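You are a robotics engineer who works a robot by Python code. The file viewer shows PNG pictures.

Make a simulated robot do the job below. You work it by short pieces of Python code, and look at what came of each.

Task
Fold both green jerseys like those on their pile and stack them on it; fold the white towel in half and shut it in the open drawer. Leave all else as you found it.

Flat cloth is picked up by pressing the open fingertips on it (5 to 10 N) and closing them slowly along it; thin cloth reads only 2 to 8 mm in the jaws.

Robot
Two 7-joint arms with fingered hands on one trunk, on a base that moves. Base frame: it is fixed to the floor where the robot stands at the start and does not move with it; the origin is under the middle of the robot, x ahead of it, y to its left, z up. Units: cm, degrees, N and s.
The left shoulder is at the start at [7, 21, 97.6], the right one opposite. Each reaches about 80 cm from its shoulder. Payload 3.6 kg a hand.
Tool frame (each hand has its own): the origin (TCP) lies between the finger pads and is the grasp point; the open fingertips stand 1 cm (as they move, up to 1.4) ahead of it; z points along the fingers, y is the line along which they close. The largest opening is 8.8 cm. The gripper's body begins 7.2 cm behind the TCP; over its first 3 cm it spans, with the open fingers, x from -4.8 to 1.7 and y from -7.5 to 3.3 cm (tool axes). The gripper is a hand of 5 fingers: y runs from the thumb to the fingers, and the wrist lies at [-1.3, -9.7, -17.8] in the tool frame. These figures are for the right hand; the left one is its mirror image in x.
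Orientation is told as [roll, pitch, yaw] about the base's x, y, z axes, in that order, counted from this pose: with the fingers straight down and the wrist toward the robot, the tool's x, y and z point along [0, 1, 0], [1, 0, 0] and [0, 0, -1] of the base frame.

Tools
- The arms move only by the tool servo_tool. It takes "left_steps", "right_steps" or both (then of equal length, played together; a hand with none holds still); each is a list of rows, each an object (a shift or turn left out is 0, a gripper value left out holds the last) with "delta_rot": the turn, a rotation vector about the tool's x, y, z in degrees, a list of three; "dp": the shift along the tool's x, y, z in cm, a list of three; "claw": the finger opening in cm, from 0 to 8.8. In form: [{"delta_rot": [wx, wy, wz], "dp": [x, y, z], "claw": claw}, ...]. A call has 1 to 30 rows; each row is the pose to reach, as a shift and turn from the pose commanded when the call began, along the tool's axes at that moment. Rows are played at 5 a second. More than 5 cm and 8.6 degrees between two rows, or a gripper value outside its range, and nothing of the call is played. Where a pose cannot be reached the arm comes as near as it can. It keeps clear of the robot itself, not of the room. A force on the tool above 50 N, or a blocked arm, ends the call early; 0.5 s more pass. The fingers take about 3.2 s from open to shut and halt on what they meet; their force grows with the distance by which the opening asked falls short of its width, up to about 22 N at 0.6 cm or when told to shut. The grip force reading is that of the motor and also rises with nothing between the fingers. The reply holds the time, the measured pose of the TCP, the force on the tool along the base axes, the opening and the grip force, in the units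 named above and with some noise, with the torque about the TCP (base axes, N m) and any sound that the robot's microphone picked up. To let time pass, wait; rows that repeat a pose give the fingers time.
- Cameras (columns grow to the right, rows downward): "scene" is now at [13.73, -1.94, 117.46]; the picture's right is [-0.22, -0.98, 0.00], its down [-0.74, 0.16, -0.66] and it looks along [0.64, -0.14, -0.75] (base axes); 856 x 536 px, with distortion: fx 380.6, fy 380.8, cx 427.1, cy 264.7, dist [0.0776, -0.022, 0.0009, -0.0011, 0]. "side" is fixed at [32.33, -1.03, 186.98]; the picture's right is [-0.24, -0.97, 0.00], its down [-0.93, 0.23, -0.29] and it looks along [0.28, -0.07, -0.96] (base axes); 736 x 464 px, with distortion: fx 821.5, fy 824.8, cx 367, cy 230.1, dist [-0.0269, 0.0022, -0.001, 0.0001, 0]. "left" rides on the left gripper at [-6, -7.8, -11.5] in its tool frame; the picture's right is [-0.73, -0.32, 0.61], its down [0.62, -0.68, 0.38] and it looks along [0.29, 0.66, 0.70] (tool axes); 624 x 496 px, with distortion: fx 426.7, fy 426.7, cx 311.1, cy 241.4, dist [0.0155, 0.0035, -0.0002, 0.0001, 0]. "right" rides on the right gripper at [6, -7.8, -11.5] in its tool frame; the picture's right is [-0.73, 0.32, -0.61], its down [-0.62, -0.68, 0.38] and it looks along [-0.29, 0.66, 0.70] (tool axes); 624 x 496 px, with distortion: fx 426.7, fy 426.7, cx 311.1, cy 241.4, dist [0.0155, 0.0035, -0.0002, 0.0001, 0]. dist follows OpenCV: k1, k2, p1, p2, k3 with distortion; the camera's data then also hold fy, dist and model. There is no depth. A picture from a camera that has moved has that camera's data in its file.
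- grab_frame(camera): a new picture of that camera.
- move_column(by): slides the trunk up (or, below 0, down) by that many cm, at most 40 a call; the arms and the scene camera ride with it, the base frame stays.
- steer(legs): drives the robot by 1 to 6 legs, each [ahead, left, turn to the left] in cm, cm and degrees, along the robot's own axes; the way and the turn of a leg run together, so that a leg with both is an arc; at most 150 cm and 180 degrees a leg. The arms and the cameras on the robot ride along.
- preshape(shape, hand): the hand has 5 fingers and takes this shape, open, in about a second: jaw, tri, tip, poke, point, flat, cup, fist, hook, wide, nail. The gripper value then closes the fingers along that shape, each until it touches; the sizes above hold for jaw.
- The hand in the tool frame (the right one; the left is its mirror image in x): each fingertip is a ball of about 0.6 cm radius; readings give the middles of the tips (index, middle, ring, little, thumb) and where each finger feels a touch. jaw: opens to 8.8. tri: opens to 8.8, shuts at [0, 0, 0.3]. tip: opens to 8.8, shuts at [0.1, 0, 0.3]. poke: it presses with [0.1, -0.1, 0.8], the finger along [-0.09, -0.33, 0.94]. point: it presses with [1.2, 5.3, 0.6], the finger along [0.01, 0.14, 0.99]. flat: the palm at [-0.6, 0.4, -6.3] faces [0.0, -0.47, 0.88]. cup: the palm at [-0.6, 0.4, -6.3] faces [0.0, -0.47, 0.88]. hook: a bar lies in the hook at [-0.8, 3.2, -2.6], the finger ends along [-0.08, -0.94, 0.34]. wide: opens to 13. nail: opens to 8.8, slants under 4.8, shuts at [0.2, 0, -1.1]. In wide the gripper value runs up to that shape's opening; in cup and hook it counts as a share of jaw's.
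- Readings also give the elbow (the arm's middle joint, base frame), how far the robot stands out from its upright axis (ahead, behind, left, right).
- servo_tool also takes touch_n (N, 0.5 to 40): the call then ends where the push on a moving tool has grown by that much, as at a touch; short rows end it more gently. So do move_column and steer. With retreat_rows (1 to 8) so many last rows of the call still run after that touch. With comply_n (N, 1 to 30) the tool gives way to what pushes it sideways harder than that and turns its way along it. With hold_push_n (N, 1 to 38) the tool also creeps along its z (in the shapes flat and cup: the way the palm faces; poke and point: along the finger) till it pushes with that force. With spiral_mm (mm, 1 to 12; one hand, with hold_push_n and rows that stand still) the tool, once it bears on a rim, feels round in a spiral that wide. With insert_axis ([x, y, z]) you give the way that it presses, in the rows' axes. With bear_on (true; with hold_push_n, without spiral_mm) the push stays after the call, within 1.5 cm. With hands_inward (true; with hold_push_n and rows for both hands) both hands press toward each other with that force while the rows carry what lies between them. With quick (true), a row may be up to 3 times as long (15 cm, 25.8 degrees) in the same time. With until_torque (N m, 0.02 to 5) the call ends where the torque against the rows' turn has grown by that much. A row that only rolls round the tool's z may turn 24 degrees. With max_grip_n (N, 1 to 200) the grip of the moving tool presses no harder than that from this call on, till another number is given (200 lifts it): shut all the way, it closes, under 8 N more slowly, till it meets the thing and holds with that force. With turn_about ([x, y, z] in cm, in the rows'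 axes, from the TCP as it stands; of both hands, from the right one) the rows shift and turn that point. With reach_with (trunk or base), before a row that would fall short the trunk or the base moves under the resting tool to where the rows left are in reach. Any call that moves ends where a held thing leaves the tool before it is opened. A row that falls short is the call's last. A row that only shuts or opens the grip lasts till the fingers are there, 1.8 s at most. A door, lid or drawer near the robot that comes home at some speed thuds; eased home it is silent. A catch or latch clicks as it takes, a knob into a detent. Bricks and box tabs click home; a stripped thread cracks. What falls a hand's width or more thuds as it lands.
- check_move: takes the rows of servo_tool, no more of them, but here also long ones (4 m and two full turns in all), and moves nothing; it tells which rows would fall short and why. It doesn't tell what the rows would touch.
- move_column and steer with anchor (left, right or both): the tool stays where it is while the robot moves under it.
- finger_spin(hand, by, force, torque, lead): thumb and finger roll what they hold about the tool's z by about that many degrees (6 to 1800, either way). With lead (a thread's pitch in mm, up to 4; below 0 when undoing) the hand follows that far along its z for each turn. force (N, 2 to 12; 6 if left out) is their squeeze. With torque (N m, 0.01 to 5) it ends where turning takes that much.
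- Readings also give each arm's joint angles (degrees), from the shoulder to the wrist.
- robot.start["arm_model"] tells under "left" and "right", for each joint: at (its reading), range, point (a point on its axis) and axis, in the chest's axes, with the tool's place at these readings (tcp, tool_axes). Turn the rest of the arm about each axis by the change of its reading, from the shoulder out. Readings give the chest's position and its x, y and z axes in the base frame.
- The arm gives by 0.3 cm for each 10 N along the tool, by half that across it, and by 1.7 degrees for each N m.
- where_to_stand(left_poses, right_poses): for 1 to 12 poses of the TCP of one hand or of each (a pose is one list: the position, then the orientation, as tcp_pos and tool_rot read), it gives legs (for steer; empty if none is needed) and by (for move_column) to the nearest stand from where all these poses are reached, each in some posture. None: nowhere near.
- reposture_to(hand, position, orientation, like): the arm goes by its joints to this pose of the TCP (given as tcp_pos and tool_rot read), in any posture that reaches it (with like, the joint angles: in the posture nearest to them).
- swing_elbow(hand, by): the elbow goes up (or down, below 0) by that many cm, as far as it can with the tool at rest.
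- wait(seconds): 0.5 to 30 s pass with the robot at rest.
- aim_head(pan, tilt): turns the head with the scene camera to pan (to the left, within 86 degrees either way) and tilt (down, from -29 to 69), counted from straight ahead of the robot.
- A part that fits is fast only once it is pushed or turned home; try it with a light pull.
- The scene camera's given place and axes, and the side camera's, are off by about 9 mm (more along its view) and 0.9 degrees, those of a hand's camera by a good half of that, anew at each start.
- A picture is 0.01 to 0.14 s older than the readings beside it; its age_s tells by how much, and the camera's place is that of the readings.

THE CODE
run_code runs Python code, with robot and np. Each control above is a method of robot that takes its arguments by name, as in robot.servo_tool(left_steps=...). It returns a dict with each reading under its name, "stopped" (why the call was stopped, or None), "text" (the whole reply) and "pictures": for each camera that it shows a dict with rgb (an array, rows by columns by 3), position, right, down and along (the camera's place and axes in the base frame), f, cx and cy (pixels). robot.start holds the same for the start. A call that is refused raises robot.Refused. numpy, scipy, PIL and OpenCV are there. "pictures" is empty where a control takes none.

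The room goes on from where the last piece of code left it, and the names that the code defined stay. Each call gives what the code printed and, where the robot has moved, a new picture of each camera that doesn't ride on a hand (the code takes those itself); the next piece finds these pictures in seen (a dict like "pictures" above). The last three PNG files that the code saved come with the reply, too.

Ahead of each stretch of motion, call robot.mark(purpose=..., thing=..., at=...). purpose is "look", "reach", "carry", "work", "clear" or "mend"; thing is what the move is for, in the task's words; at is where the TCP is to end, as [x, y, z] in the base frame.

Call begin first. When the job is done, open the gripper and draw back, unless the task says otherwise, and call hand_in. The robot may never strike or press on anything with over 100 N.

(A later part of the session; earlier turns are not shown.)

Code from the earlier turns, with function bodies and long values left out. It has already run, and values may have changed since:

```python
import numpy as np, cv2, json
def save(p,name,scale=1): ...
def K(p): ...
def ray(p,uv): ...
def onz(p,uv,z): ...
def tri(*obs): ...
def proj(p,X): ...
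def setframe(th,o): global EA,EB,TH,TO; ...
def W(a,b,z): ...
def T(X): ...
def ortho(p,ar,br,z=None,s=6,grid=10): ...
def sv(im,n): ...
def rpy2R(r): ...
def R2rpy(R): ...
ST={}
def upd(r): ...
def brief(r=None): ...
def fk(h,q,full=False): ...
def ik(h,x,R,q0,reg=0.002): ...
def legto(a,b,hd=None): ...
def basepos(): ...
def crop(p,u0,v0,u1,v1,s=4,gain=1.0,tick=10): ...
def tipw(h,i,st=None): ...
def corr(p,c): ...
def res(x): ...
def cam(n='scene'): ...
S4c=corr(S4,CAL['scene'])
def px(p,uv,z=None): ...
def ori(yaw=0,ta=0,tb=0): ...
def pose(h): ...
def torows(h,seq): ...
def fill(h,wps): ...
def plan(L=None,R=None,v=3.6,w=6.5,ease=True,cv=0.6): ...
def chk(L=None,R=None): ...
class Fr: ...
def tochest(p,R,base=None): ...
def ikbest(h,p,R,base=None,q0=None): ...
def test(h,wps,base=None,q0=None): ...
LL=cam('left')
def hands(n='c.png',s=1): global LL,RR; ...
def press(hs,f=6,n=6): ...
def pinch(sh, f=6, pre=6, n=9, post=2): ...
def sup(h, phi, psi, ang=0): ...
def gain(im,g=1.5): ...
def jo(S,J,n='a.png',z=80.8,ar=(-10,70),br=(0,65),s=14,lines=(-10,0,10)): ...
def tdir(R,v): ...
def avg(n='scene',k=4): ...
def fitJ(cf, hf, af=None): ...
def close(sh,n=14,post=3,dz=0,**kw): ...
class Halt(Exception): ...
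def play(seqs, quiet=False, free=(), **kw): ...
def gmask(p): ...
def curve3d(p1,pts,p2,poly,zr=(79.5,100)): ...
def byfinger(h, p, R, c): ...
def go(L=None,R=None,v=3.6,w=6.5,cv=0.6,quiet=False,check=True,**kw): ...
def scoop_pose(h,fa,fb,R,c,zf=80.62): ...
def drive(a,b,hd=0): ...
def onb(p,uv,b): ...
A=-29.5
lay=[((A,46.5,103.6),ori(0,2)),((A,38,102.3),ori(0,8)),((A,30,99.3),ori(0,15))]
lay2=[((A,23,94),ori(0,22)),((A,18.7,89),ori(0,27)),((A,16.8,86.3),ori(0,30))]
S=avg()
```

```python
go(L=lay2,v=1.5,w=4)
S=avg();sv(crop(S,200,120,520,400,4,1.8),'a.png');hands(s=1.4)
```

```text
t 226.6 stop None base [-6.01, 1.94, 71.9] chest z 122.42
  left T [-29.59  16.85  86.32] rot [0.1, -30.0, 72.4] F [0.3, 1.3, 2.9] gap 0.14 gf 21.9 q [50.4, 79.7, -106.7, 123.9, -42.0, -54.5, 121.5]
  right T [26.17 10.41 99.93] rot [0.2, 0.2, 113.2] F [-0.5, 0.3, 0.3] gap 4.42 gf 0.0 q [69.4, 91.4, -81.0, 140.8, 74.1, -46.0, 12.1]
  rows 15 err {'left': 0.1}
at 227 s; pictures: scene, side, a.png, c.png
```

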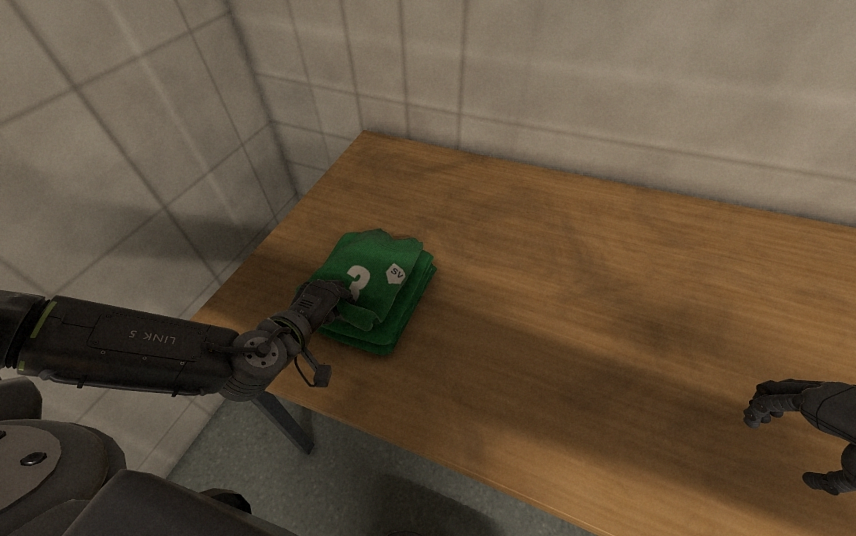

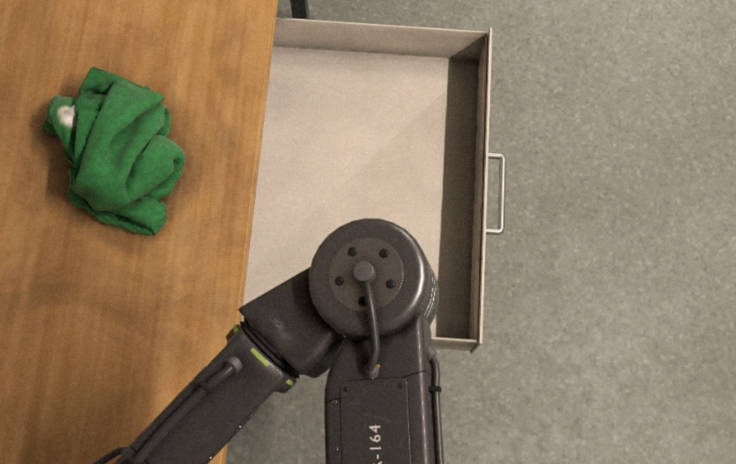

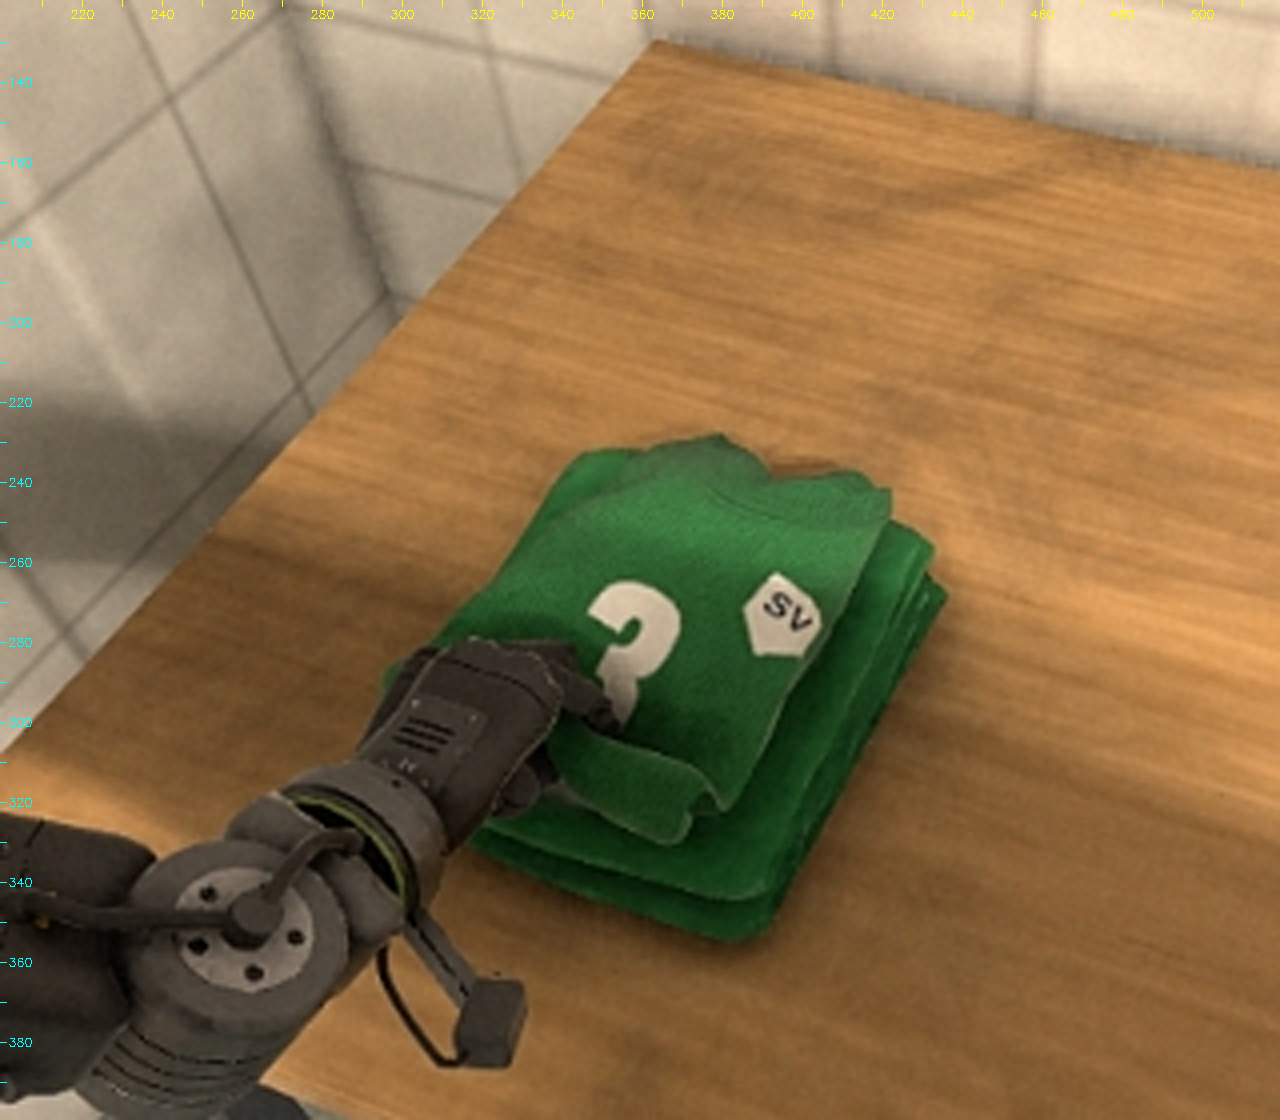

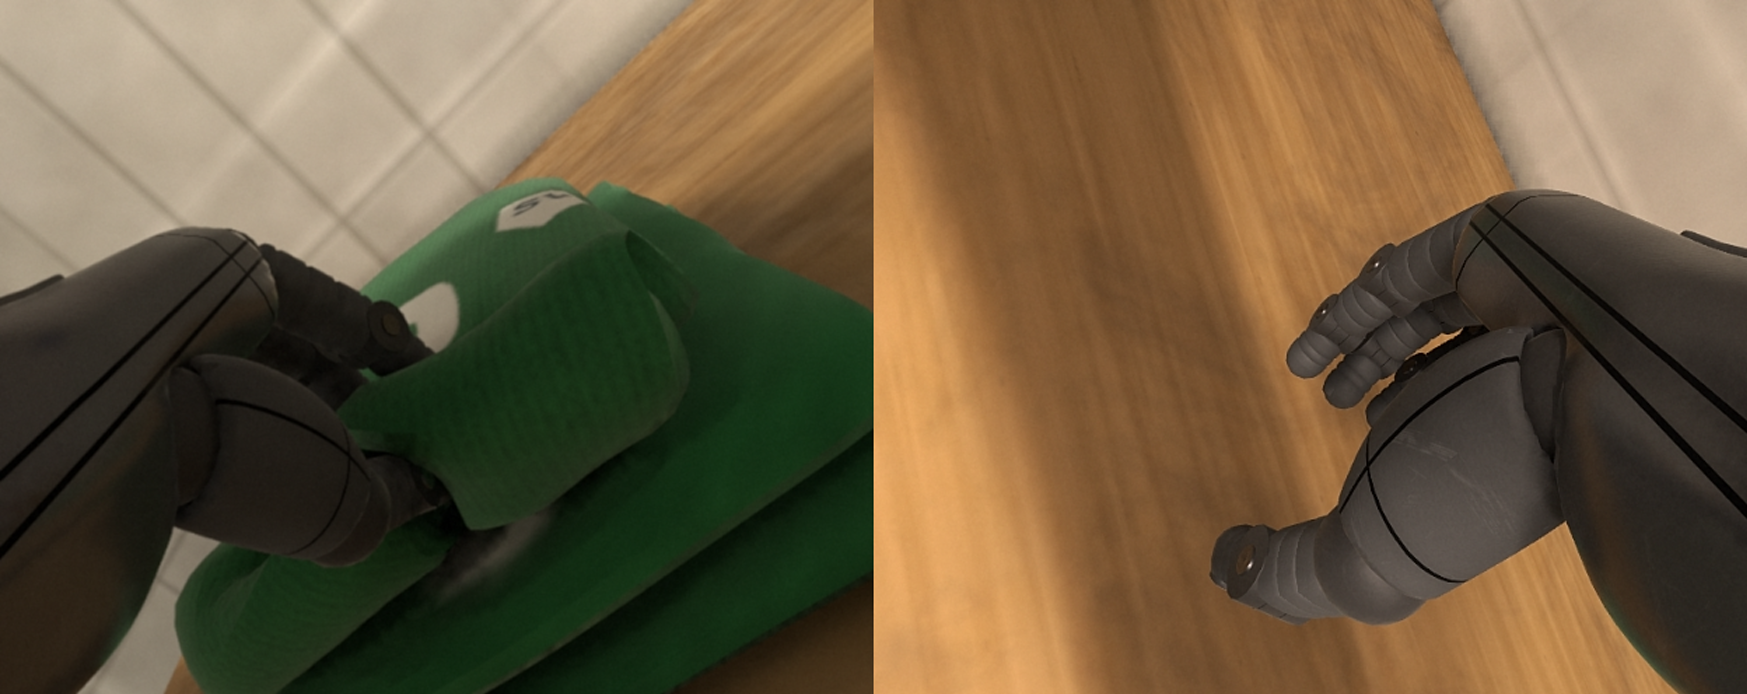

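```python
for uv in((272,125),(297,195),(250,60)): print('wall corner',onb(S,uv,80))
robot.mark(purpose="clear",thing="folded first green jersey",at=W(A-2,4,92).tolist())
Rl=ori(0,28)
go(L=[((A,13.6,86.3),Rl)],v=1,quiet=True)
p=np.array((A,13.6,86.3))+tdir(Rl,[0,.6,0])
go(L=[(p,Rl,3.4),(p+[0,-4,.5],ori(-3,25)),((A-4,8,95),ori(-15,10),4.5)],v=1.6,free=('left',))
S=avg();sv(crop(S,240,180,480,400,5,1.8),'a.png');hands(s=1.4)
```

```text
wall corner [-94.45  80.    72.7 ]
wall corner [-94.86  80.    42.63]
wall corner [-93.62  80.    93.1 ]
t 232.0 stop None base [-6.01, 1.94, 71.9] chest z 122.42
  left T [-33.46   7.93  94.99] rot [2.6, -9.7, 57.4] F [-0.4, -0.2, -0.3] gap 4.37 gf 0.0 q [37.7, 112.0, -79.6, 140.7, 1.7, -20.5, 80.8]
  right T [26.15 10.42 99.94] rot [0.1, 0.2, 113.2] F [-0.1, -0.1, 0.2] gap 4.42 gf 0.1 q [69.4, 91.4, -81.0, 140.7, 74.2, -46.1, 12.1]
  rows 16 err {'left': 0.08}
at 232 s; pictures: scene, side, a.png, c.png
```

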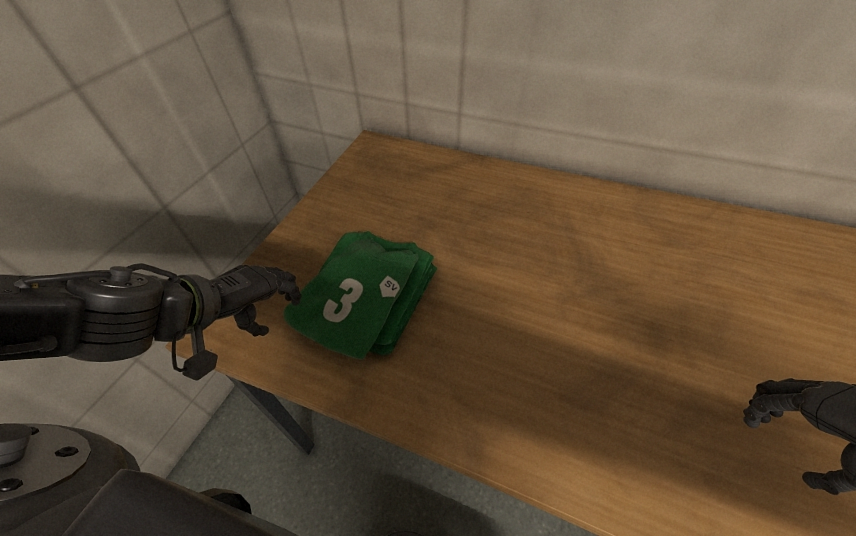

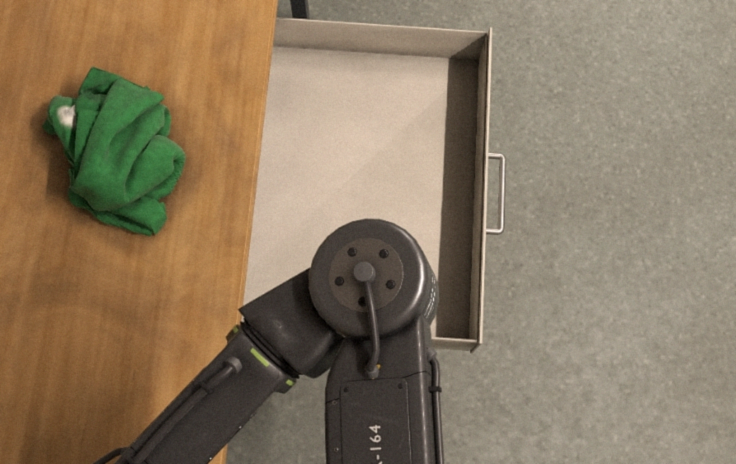

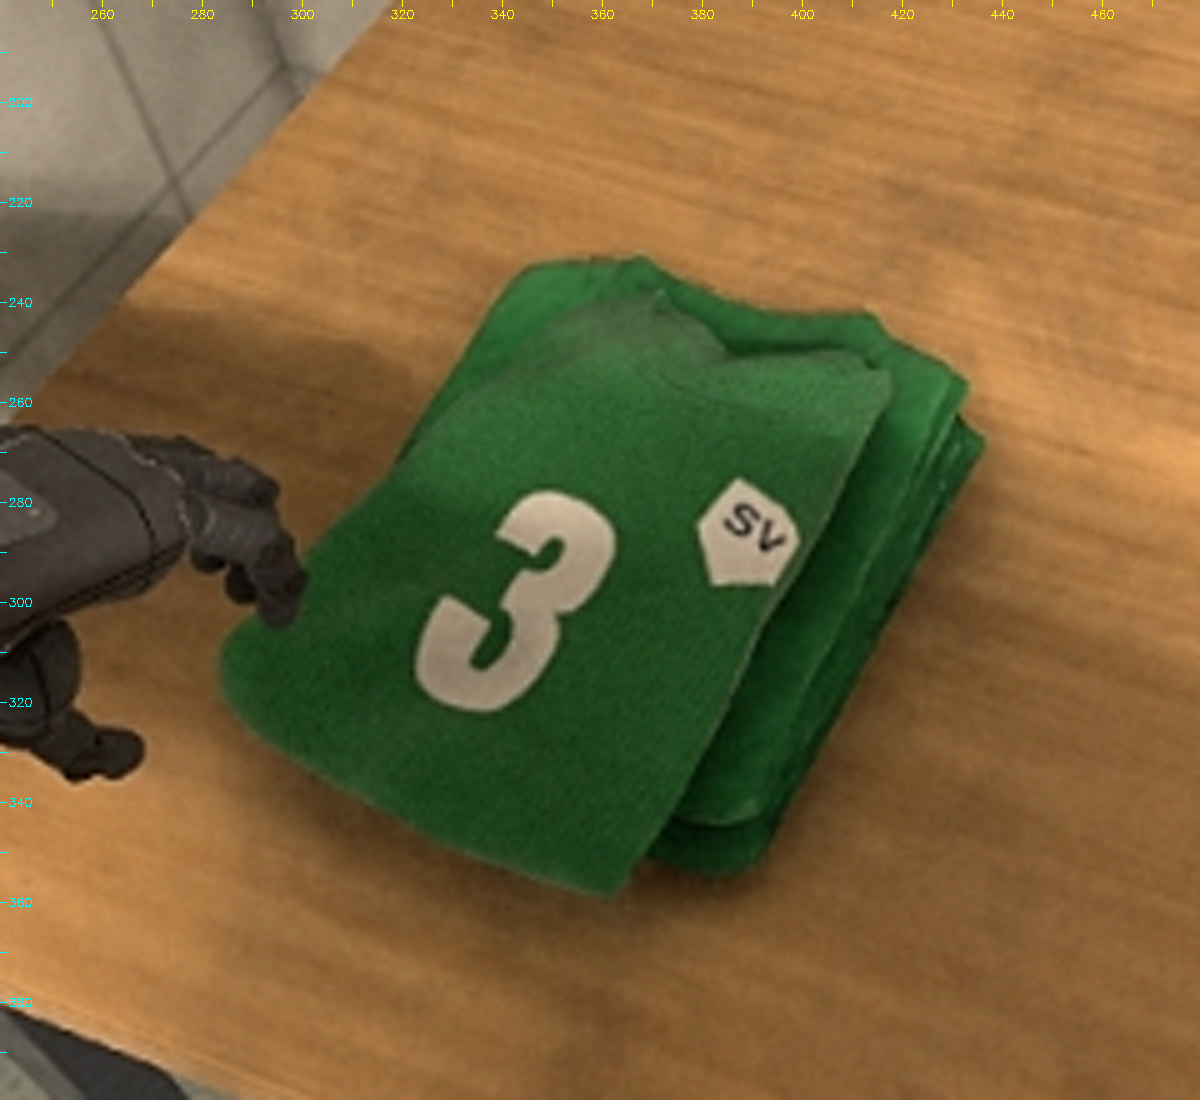

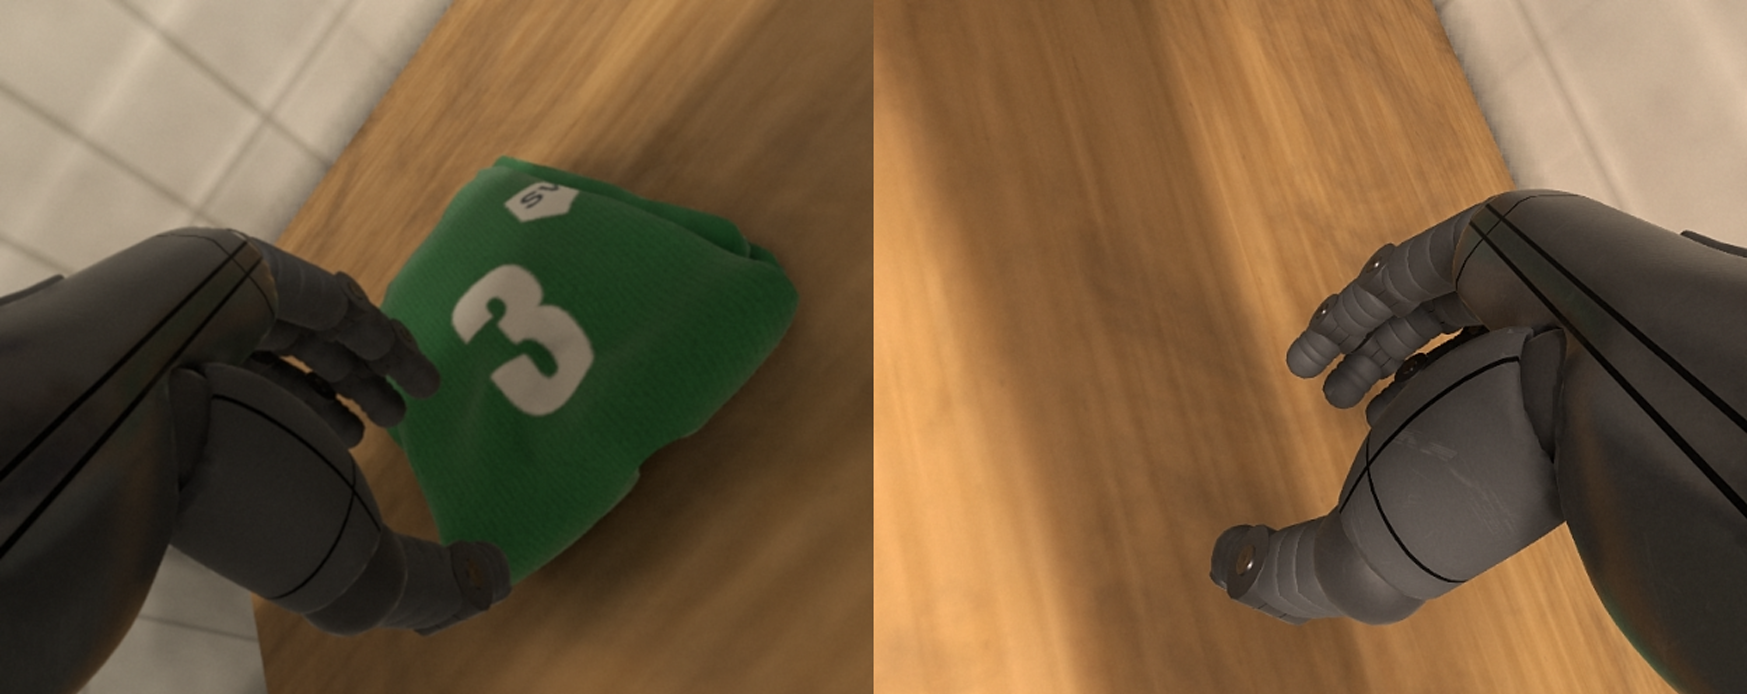

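```python
S_=S;LL_=LL
for n,u1,u2 in(('3 top-left end',(339,288),(497/1.4,328/1.4)),('3 bottom-left end',(328,299.5),(490/1.4,372/1.4)),('badge tip',(381.5,296.5),(523/1.4,222/1.4)),('U right',(362,358.5),(797/1.4,293/1.4))):
    X,e=tri((S,u1),(LL,u2));print(n,T(X),e)
print(px(S,(283.5,313),85),px(S,(362,358.5),85))
for base in((-25,-28,4,121),):
  for h,a,y in(('left',-35.5,-18),('right',-23.5,18)):
    test(h,[((a,6,85),ori(y,35)),((a,12,85),ori(y,35)),((a,25,98),ori(y,18)),((a,36,107),ori(y,8)),((a,44,104),ori(y,5))],base)
```

```text
3 top-left end [-30.59  17.83  88.95] [0.62, 0.62]
3 bottom-left end [-31.74  15.6   88.95] [0.01, 0.01]
badge tip [-24.82  20.7   87.94] [1.01, 1.01]
U right [-22.66   9.42  85.58] [0.14, 0.14]
[-39.77  12.5   85.  ] [-22.8   9.5  85. ]
left [-35.5   6.   85. ] [  8.  47. -75. 132. -51. -64.  72.] err 0.0 0.0 margin 12
left [-35.5  12.   85. ] [  4.  40. -58. 126. -41. -53.  62.] err 0.0 0.0 margin 18
left [-35.5  25.   98. ] [ 60.  40. -73. 118.  22. -68.  55.] err 0.0 0.0 margin 13
left [-35.5  36.  107. ] [ 94.  29. -91.  85.  63. -56.  42.] err 0.0 0.0 margin 25
left [-35.5  44.  104. ] [ 89.  13. -88.  49.  75. -51.  18.] err 0.0 0.0 margin 30
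right [-23.5   6.   85. ] [-14.  25. -56. 128. -59. -59.  55.] err 0.0 0.0 margin 16
right [-23.5  12.   85. ] [-13.  18. -44. 123. -49. -50.  45.] err 0.0 0.0 margin 21
right [-23.5  25.   98. ] [ 13. -21. -12. 119. -16. -80. -13.] err 0.0 0.0 margin 1
right [-23.5  36.  107. ] [ 46. -22.   3.  84. -14. -80. -13.] err 3.6 5.6 margin 1
right [-23.5  44.  104. ] [ 64.  -1. -23.  56.  16. -76.   7.] err 0.0 0.0 margin 5
at 232 s; pictures: none, as the robot has not moved
```

```python
robot.mark(purpose="mend",thing="take the first jersey by both corners to lay it flat on the pile",at=W(-30,12,85.5).tolist())
drive(-28,-28.5,0)
upd(robot.aim_head(pan=0,tilt=55));brief()
S=avg();sv(crop(S,300,200,560,400,5,1.8),'a.png')
for n,u1 in(('3 top-left end',(339,288)),):pass
```

```text
base (array([-27.96, -28.76]), np.float64(0.20000000000000284)) None
t 235.8 stop None base [-35.31, 7.97, 72.7] chest z 122.42
  left T [-63.59   4.71  94.95] rot [2.7, -9.6, 58.0] F [-0.5, -0.3, 0.2] gap 4.37 gf 0.0 q [37.4, 111.8, -79.2, 140.7, 1.9, -20.8, 80.7]
  right T [-4.01  7.77 99.94] rot [0.1, 0.2, 113.8] F [-0.1, -0.2, 0.1] gap 4.42 gf 0.0 q [69.4, 91.4, -81.0, 140.7, 74.2, -46.1, 12.1]
at 236 s; pictures: scene, side, a.png
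```

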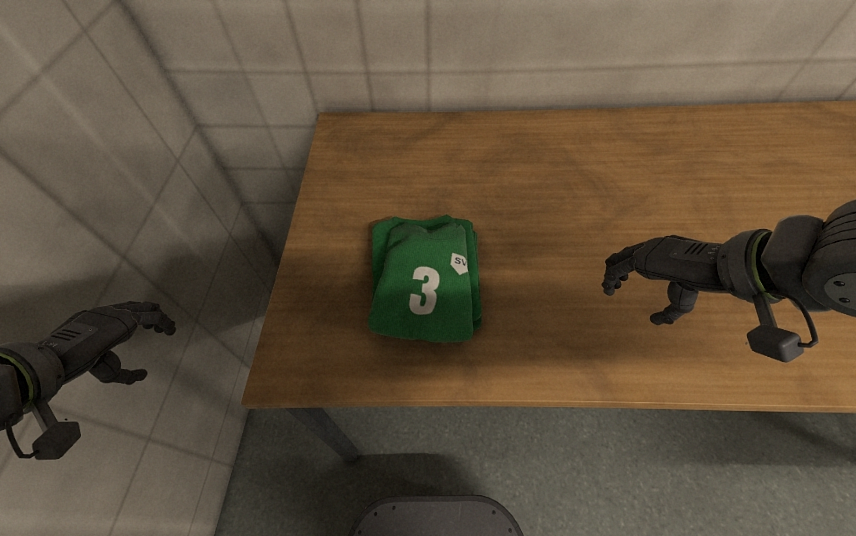

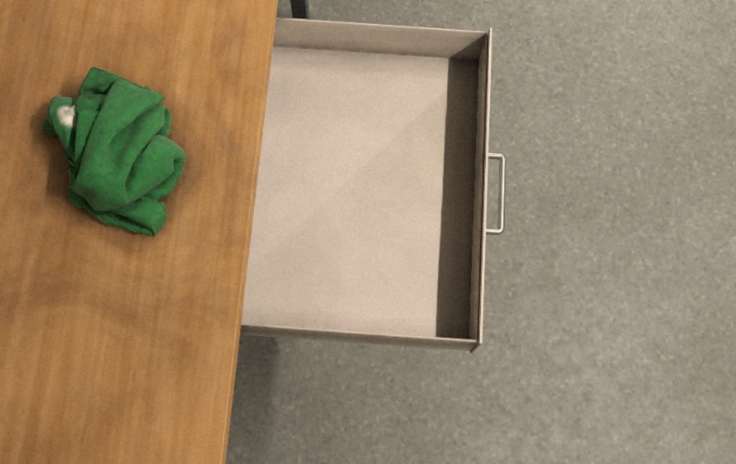

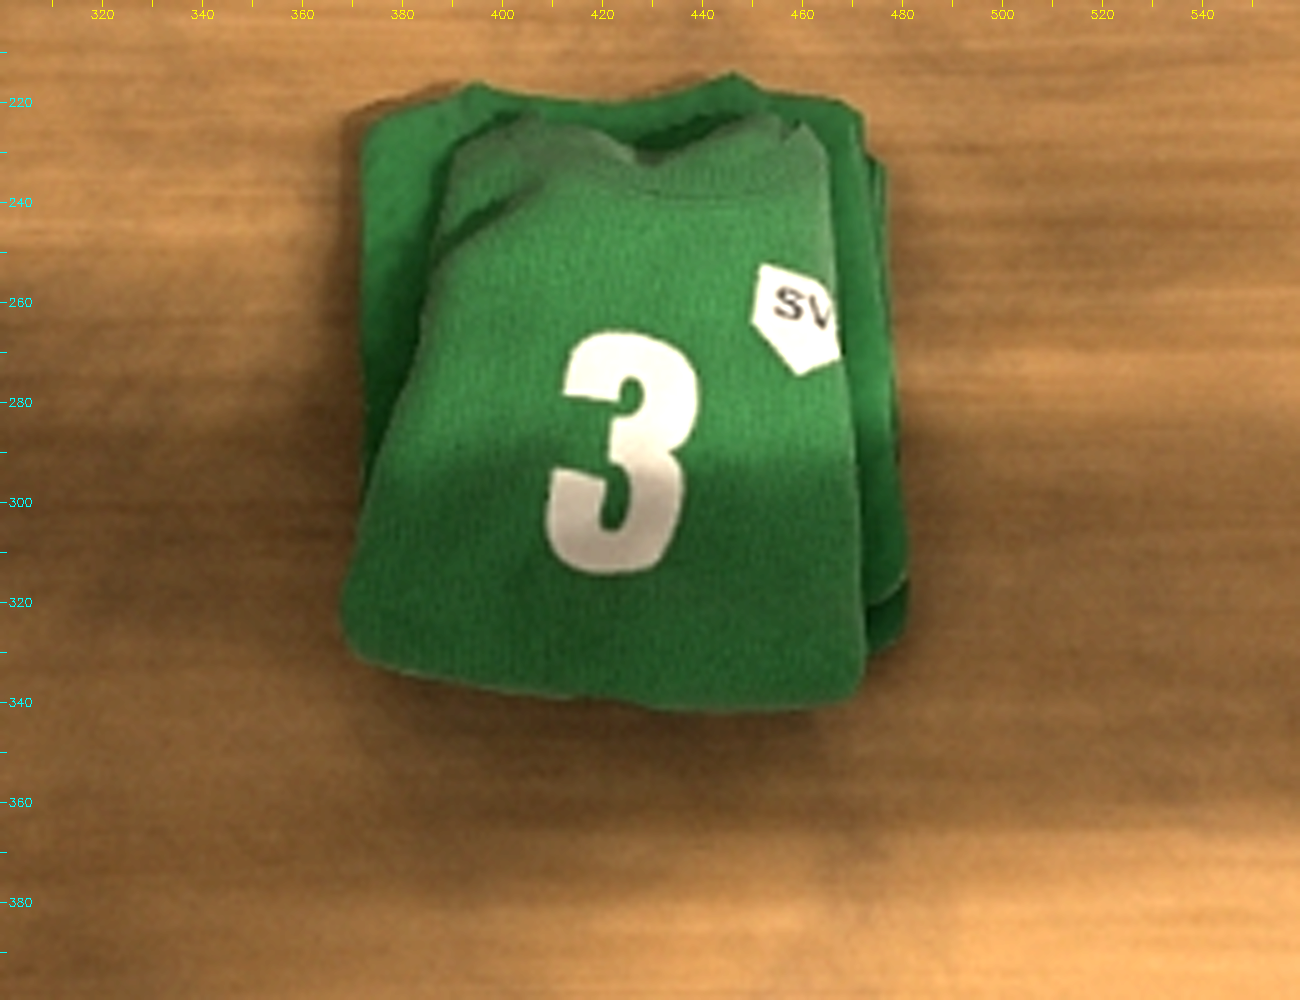

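```python
for n,u1,u2 in(('3 tl',(339,288),(412.5,278.5)),('3 bl',(328,299.5),(410.5,293.5)),('badge tl',(387.5,275.5),(452,252.5)),('badge tip',(381.5,296.5),(459.5,274.5)),('U right',(362,358.5),(469,340)),('U left',(284,316),(369,328)),('collar L',(372,238),(406,222.5)),('pile cl',(367,231.5),(395,216.5)),('pile cr',(413,243),(446,214.5))):
    X,e=tri((S_,u1),(S,u2));print(n,T(X),e)
def bythumb(p,R,c): return np.array(p,float)-tdir(R,[0,-(c/2+.6),.3])
Rl=ori(-24,23);Rr=ori(13,23);c=5.4
tl=np.array((-37.6,9.6,84.2));tr=np.array((-24.4,8.0,84.0))
pl=bythumb(tl,Rl,c);pr=bythumb(tr,Rr,c);print(pl,pr)
L=[((-45,9,94),ori(-20,18),5.4),(pl+[0,-.5,4.5],Rl),(pl,Rl)];R=[((-16,9,95),ori(22,15),5.4),(pr+[0,-.5,4.5],Rr),(pr,Rr)]
lift=[(25,98,18),(36,107,8),(43,104,4)]
chk(L+[((-36,b,z),ori(-18,t)) for b,z,t in lift],R+[((-23.5,b,z),ori(18,t)) for b,z,t in lift])
```

```text
3 tl [-31.74  19.04  88.05] [0.15, 0.15]
3 bl [-32.    15.92  88.55] [0.1, 0.1]
badge tl [-24.93  24.53  87.9 ] [0.06, 0.06]
badge tip [-23.88  19.83  88.07] [0.04, 0.04]
U right [-22.8    9.49  85.02] [0.01, 0.01]
U left [-38.68  11.47  85.92] [0.13, 0.13]
collar L [-33.44  34.52  84.71] [0.04, 0.04]
pile cl [-35.74  36.61  84.01] [0.08, 0.08]
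pile cr [-25.42  37.42  83.45] [0.11, 0.11]
[-36.26  12.26  85.65] [-25.14  10.84  85.53]
left hand would fall short: row 1, 2 (row 1: joint 4 at its end (1 is at the shoulder); short by 15.6 cm and 8.0 degrees; another posture of the arm reaches the last pose; with reach_with the robot looks for a place from which the rows are in reach)
right hand would fall short: row 1, 2, 3 (row 1: joint 4 at its end (1 is at the shoulder); short by 10.6 cm and 20.0 degrees; another posture of the arm reaches the last pose; with reach_with the robot looks for a place from which the rows are in reach)
left fingertips at the last pose, as now bent (base frame): [[-19.3, 80.9, 103.9], [-20.5, 81.7, 103.9], [-21.5, 82.5, 104.3], [-22.5, 83.4, 105.3], [-23.0, 76.5, 103.5]]
right fingertips at the last pose, as now bent (base frame): [[-9.9, 77.8, 103.9], [-8.5, 77.8, 103.9], [-7.1, 77.8, 104.2], [-5.9, 78.1, 105.3], [-9.3, 72.1, 103.6]]
at 236 s; pictures: scene, side
```

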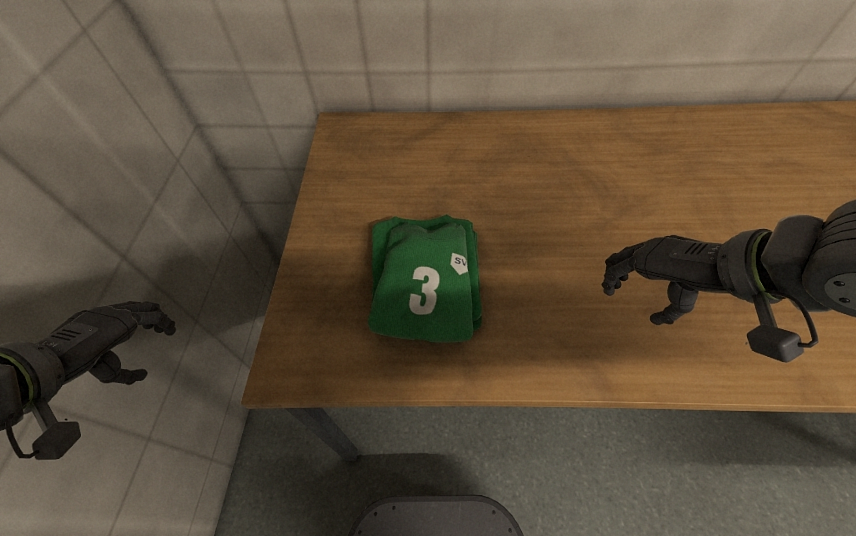

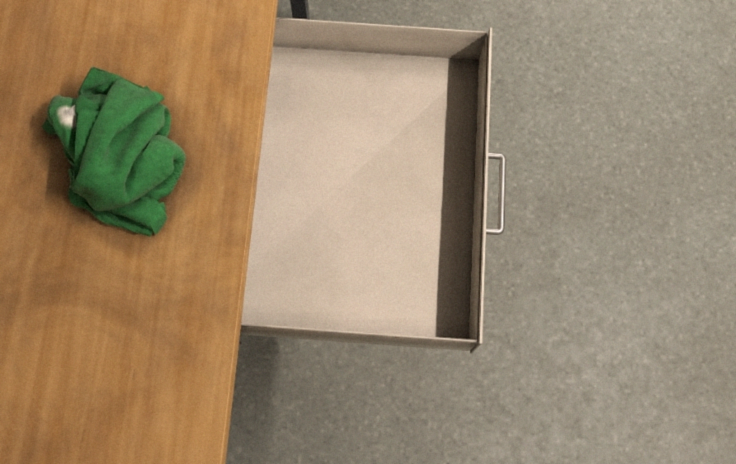

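```python
upd(robot.move_column(by=5))
tl=np.array((-37.4,9.6,84.0));tr=np.array((-24.7,7.9,83.6))
pl=bythumb(tl,Rl,c);pr=bythumb(tr,Rr,c)
L=[((-48,15,96),ori(-22,15),5.4),(pl+[-1,.5,5],ori(-24,20)),(pl,Rl)];R=[((-15,16,97),ori(24,12),5.4),(pr+[1,.5,5],ori(16,20)),(pr,Rr)]
go(L,R,v=2.4,free=('left','right'));hands(s=1.4)
S=avg();sv(crop(S,280,200,580,420,4,1.8),'a.png')
```

```text
t 241.7 stop None base [-35.31, 7.97, 72.7] chest z 127.38
  left T [-35.98  12.29  85.5 ] rot [9.9, -21.1, 46.7] F [-1.0, -0.2, 0.5] gap 5.3 gf 0.0 q [18.6, 42.1, -72.4, 118.7, -26.8, -56.8, 65.2]
  right T [-25.32  10.7   85.25] rot [-5.5, -22.3, 86.7] F [0.0, 0.0, 0.2] gap 5.21 gf 0.1 q [22.4, 31.8, -81.6, 115.5, -32.4, -73.0, 77.0]
  rows 18 err {'left': 0.1, 'right': 0.17}
at 242 s; pictures: scene, side, c.png, a.png
```

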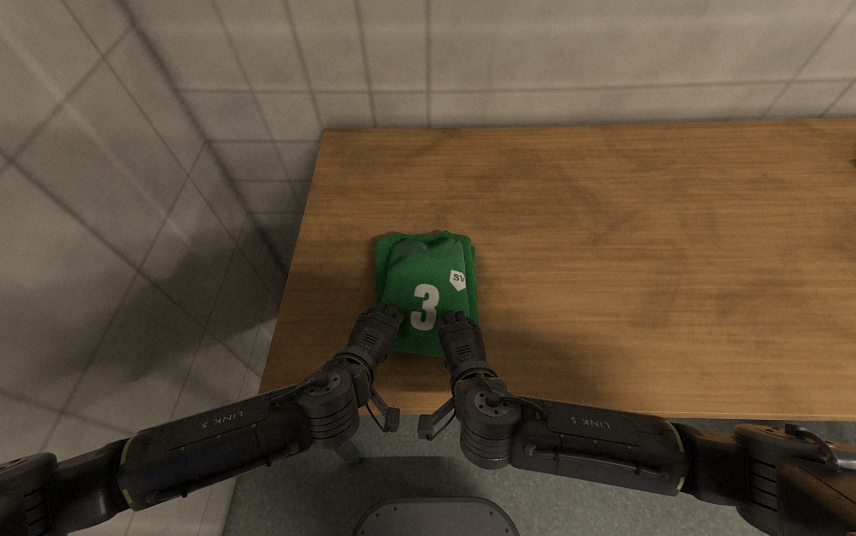

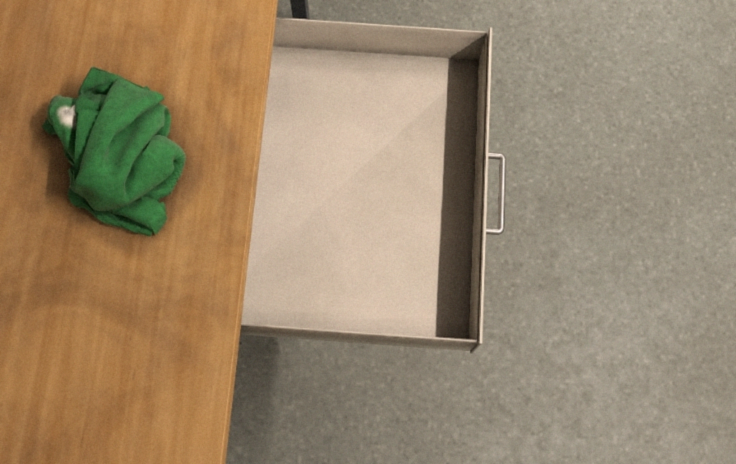

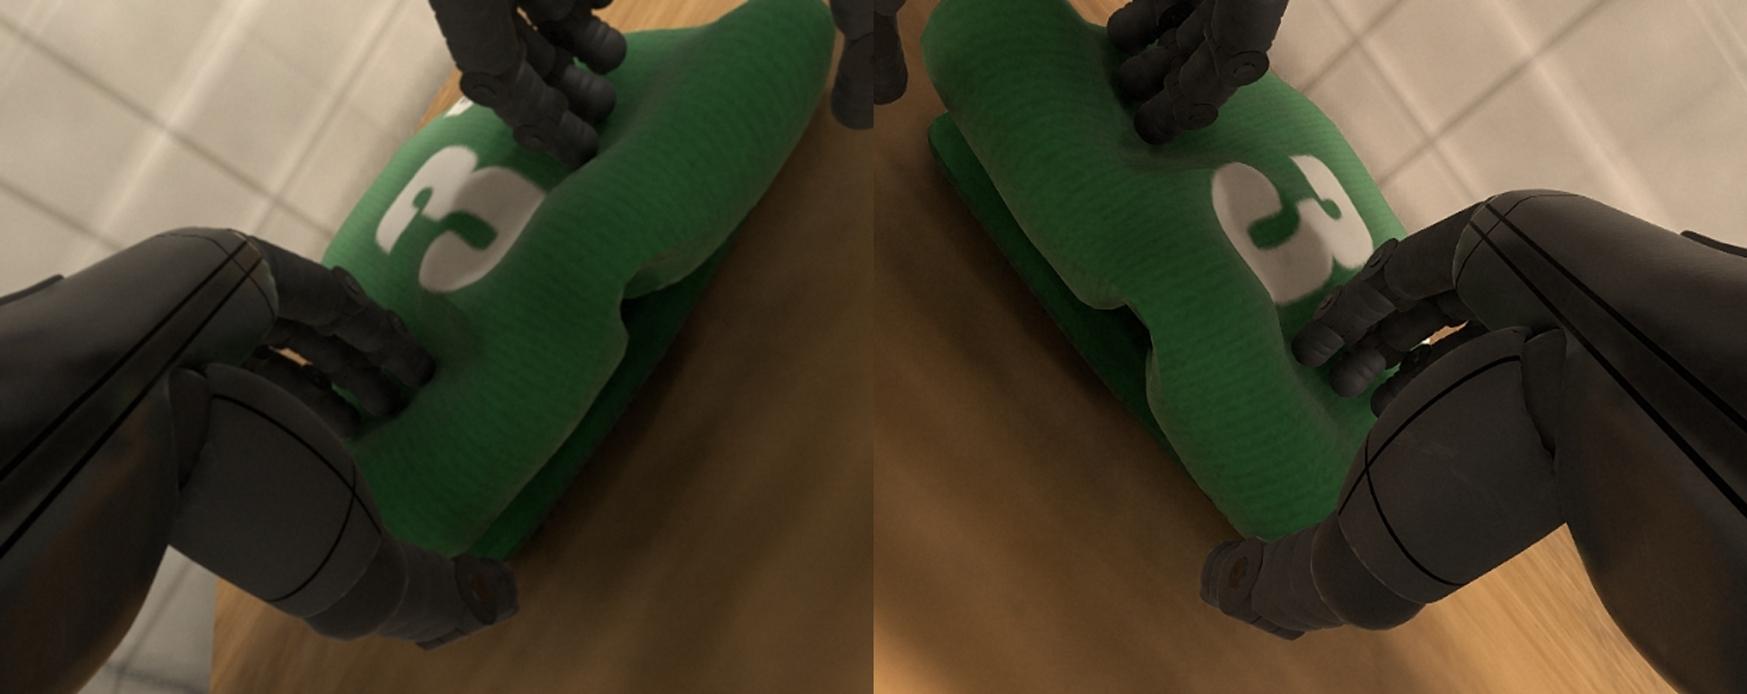

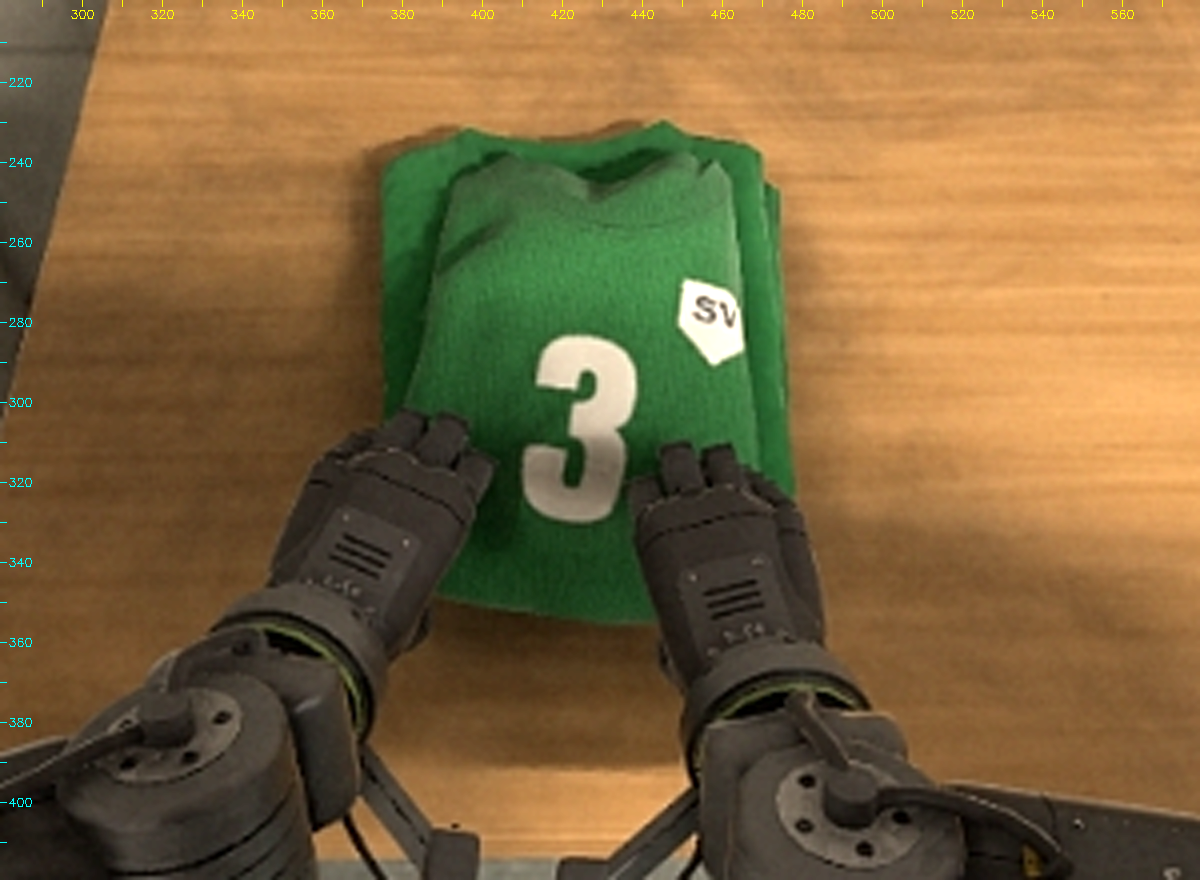

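```python
def thumbscoop(t0,t1,yaw,c0,n=17,p0=23,p1=28):
    s=[]
    for i in range(1,n+1):
        u=i/n;c=c0*(1-u);ce=max(c,.8);uu=min(1,u*c0/(c0-.8));R_=ori(yaw,p0+(p1-p0)*u)
        s.append((bythumb(np.array(t0)+(np.array(t1)-t0)*uu,R_,ce),R_,c))
    return s+[s[-1]]*4
play({'left':thumbscoop(tl,(-36.5,13.7,84.5),-24,5.4),'right':thumbscoop(tr,(-24.9,12.2,84.3),13,5.4)},free=('left','right'))
hands('b.png',s=1.2)
assert min(ST['left_gripper_force'],ST['right_gripper_force'])>10
robot.mark(purpose="mend",thing="lift the first jersey flat and lay it on the pile again",at=W(-30,36,107).tolist())
L=[((-36.6,15.5,90),ori(-21,24)),((-36.6,23,99),ori(-18,15)),((-36.8,34,107),ori(-18,6))]
R=[((-24.3,14.8,90),ori(15,24)),((-23.8,23,99),ori(18,15)),((-23.6,34,107),ori(18,6))]
go(L,R,v=1.8,w=4)
S=avg();sv(crop(S,280,100,580,380,4,1.8),'a.png');hands(s=1.2)
```

```text
t 246.8 stop None base [-35.31, 7.97, 72.7] chest z 127.42
  left T [-36.02  14.28  85.35] rot [11.8, -25.2, 45.5] F [-0.2, -2.2, 6.1] gap 0.82 gf 22.3 q [19.2, 41.1, -72.3, 114.5, -32.4, -53.1, 68.4]
  right T [-25.14  12.86  85.1 ] rot [-6.7, -27.2, 87.1] F [-2.2, -2.5, 2.8] gap 0.79 gf 22.1 q [19.7, 30.7, -77.8, 111.2, -38.7, -68.0, 77.7]
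  rows 21 err {'left': 0.19, 'right': 0.1}
t 252.0 stop None base [-35.31, 7.97, 72.7] chest z 127.41
  left T [-36.72  34.01 106.9 ] rot [2.0, -5.7, 54.5] F [4.8, -1.7, -0.9] gap 0.65 gf 21.5 q [64.4, 29.4, -60.0, 92.6, 41.3, -72.3, 35.7]
  right T [-23.71  34.05 106.97] rot [-1.5, -5.6, 90.6] F [-4.7, 0.9, -0.6] gap 0.55 gf 22.2 q [67.4, 24.7, -64.1, 89.9, 40.5, -72.4, 40.0]
  rows 20 err {'left': 0.13, 'right': 0.12}
at 253 s; pictures: scene, side, b.png, a.png, c.png
```

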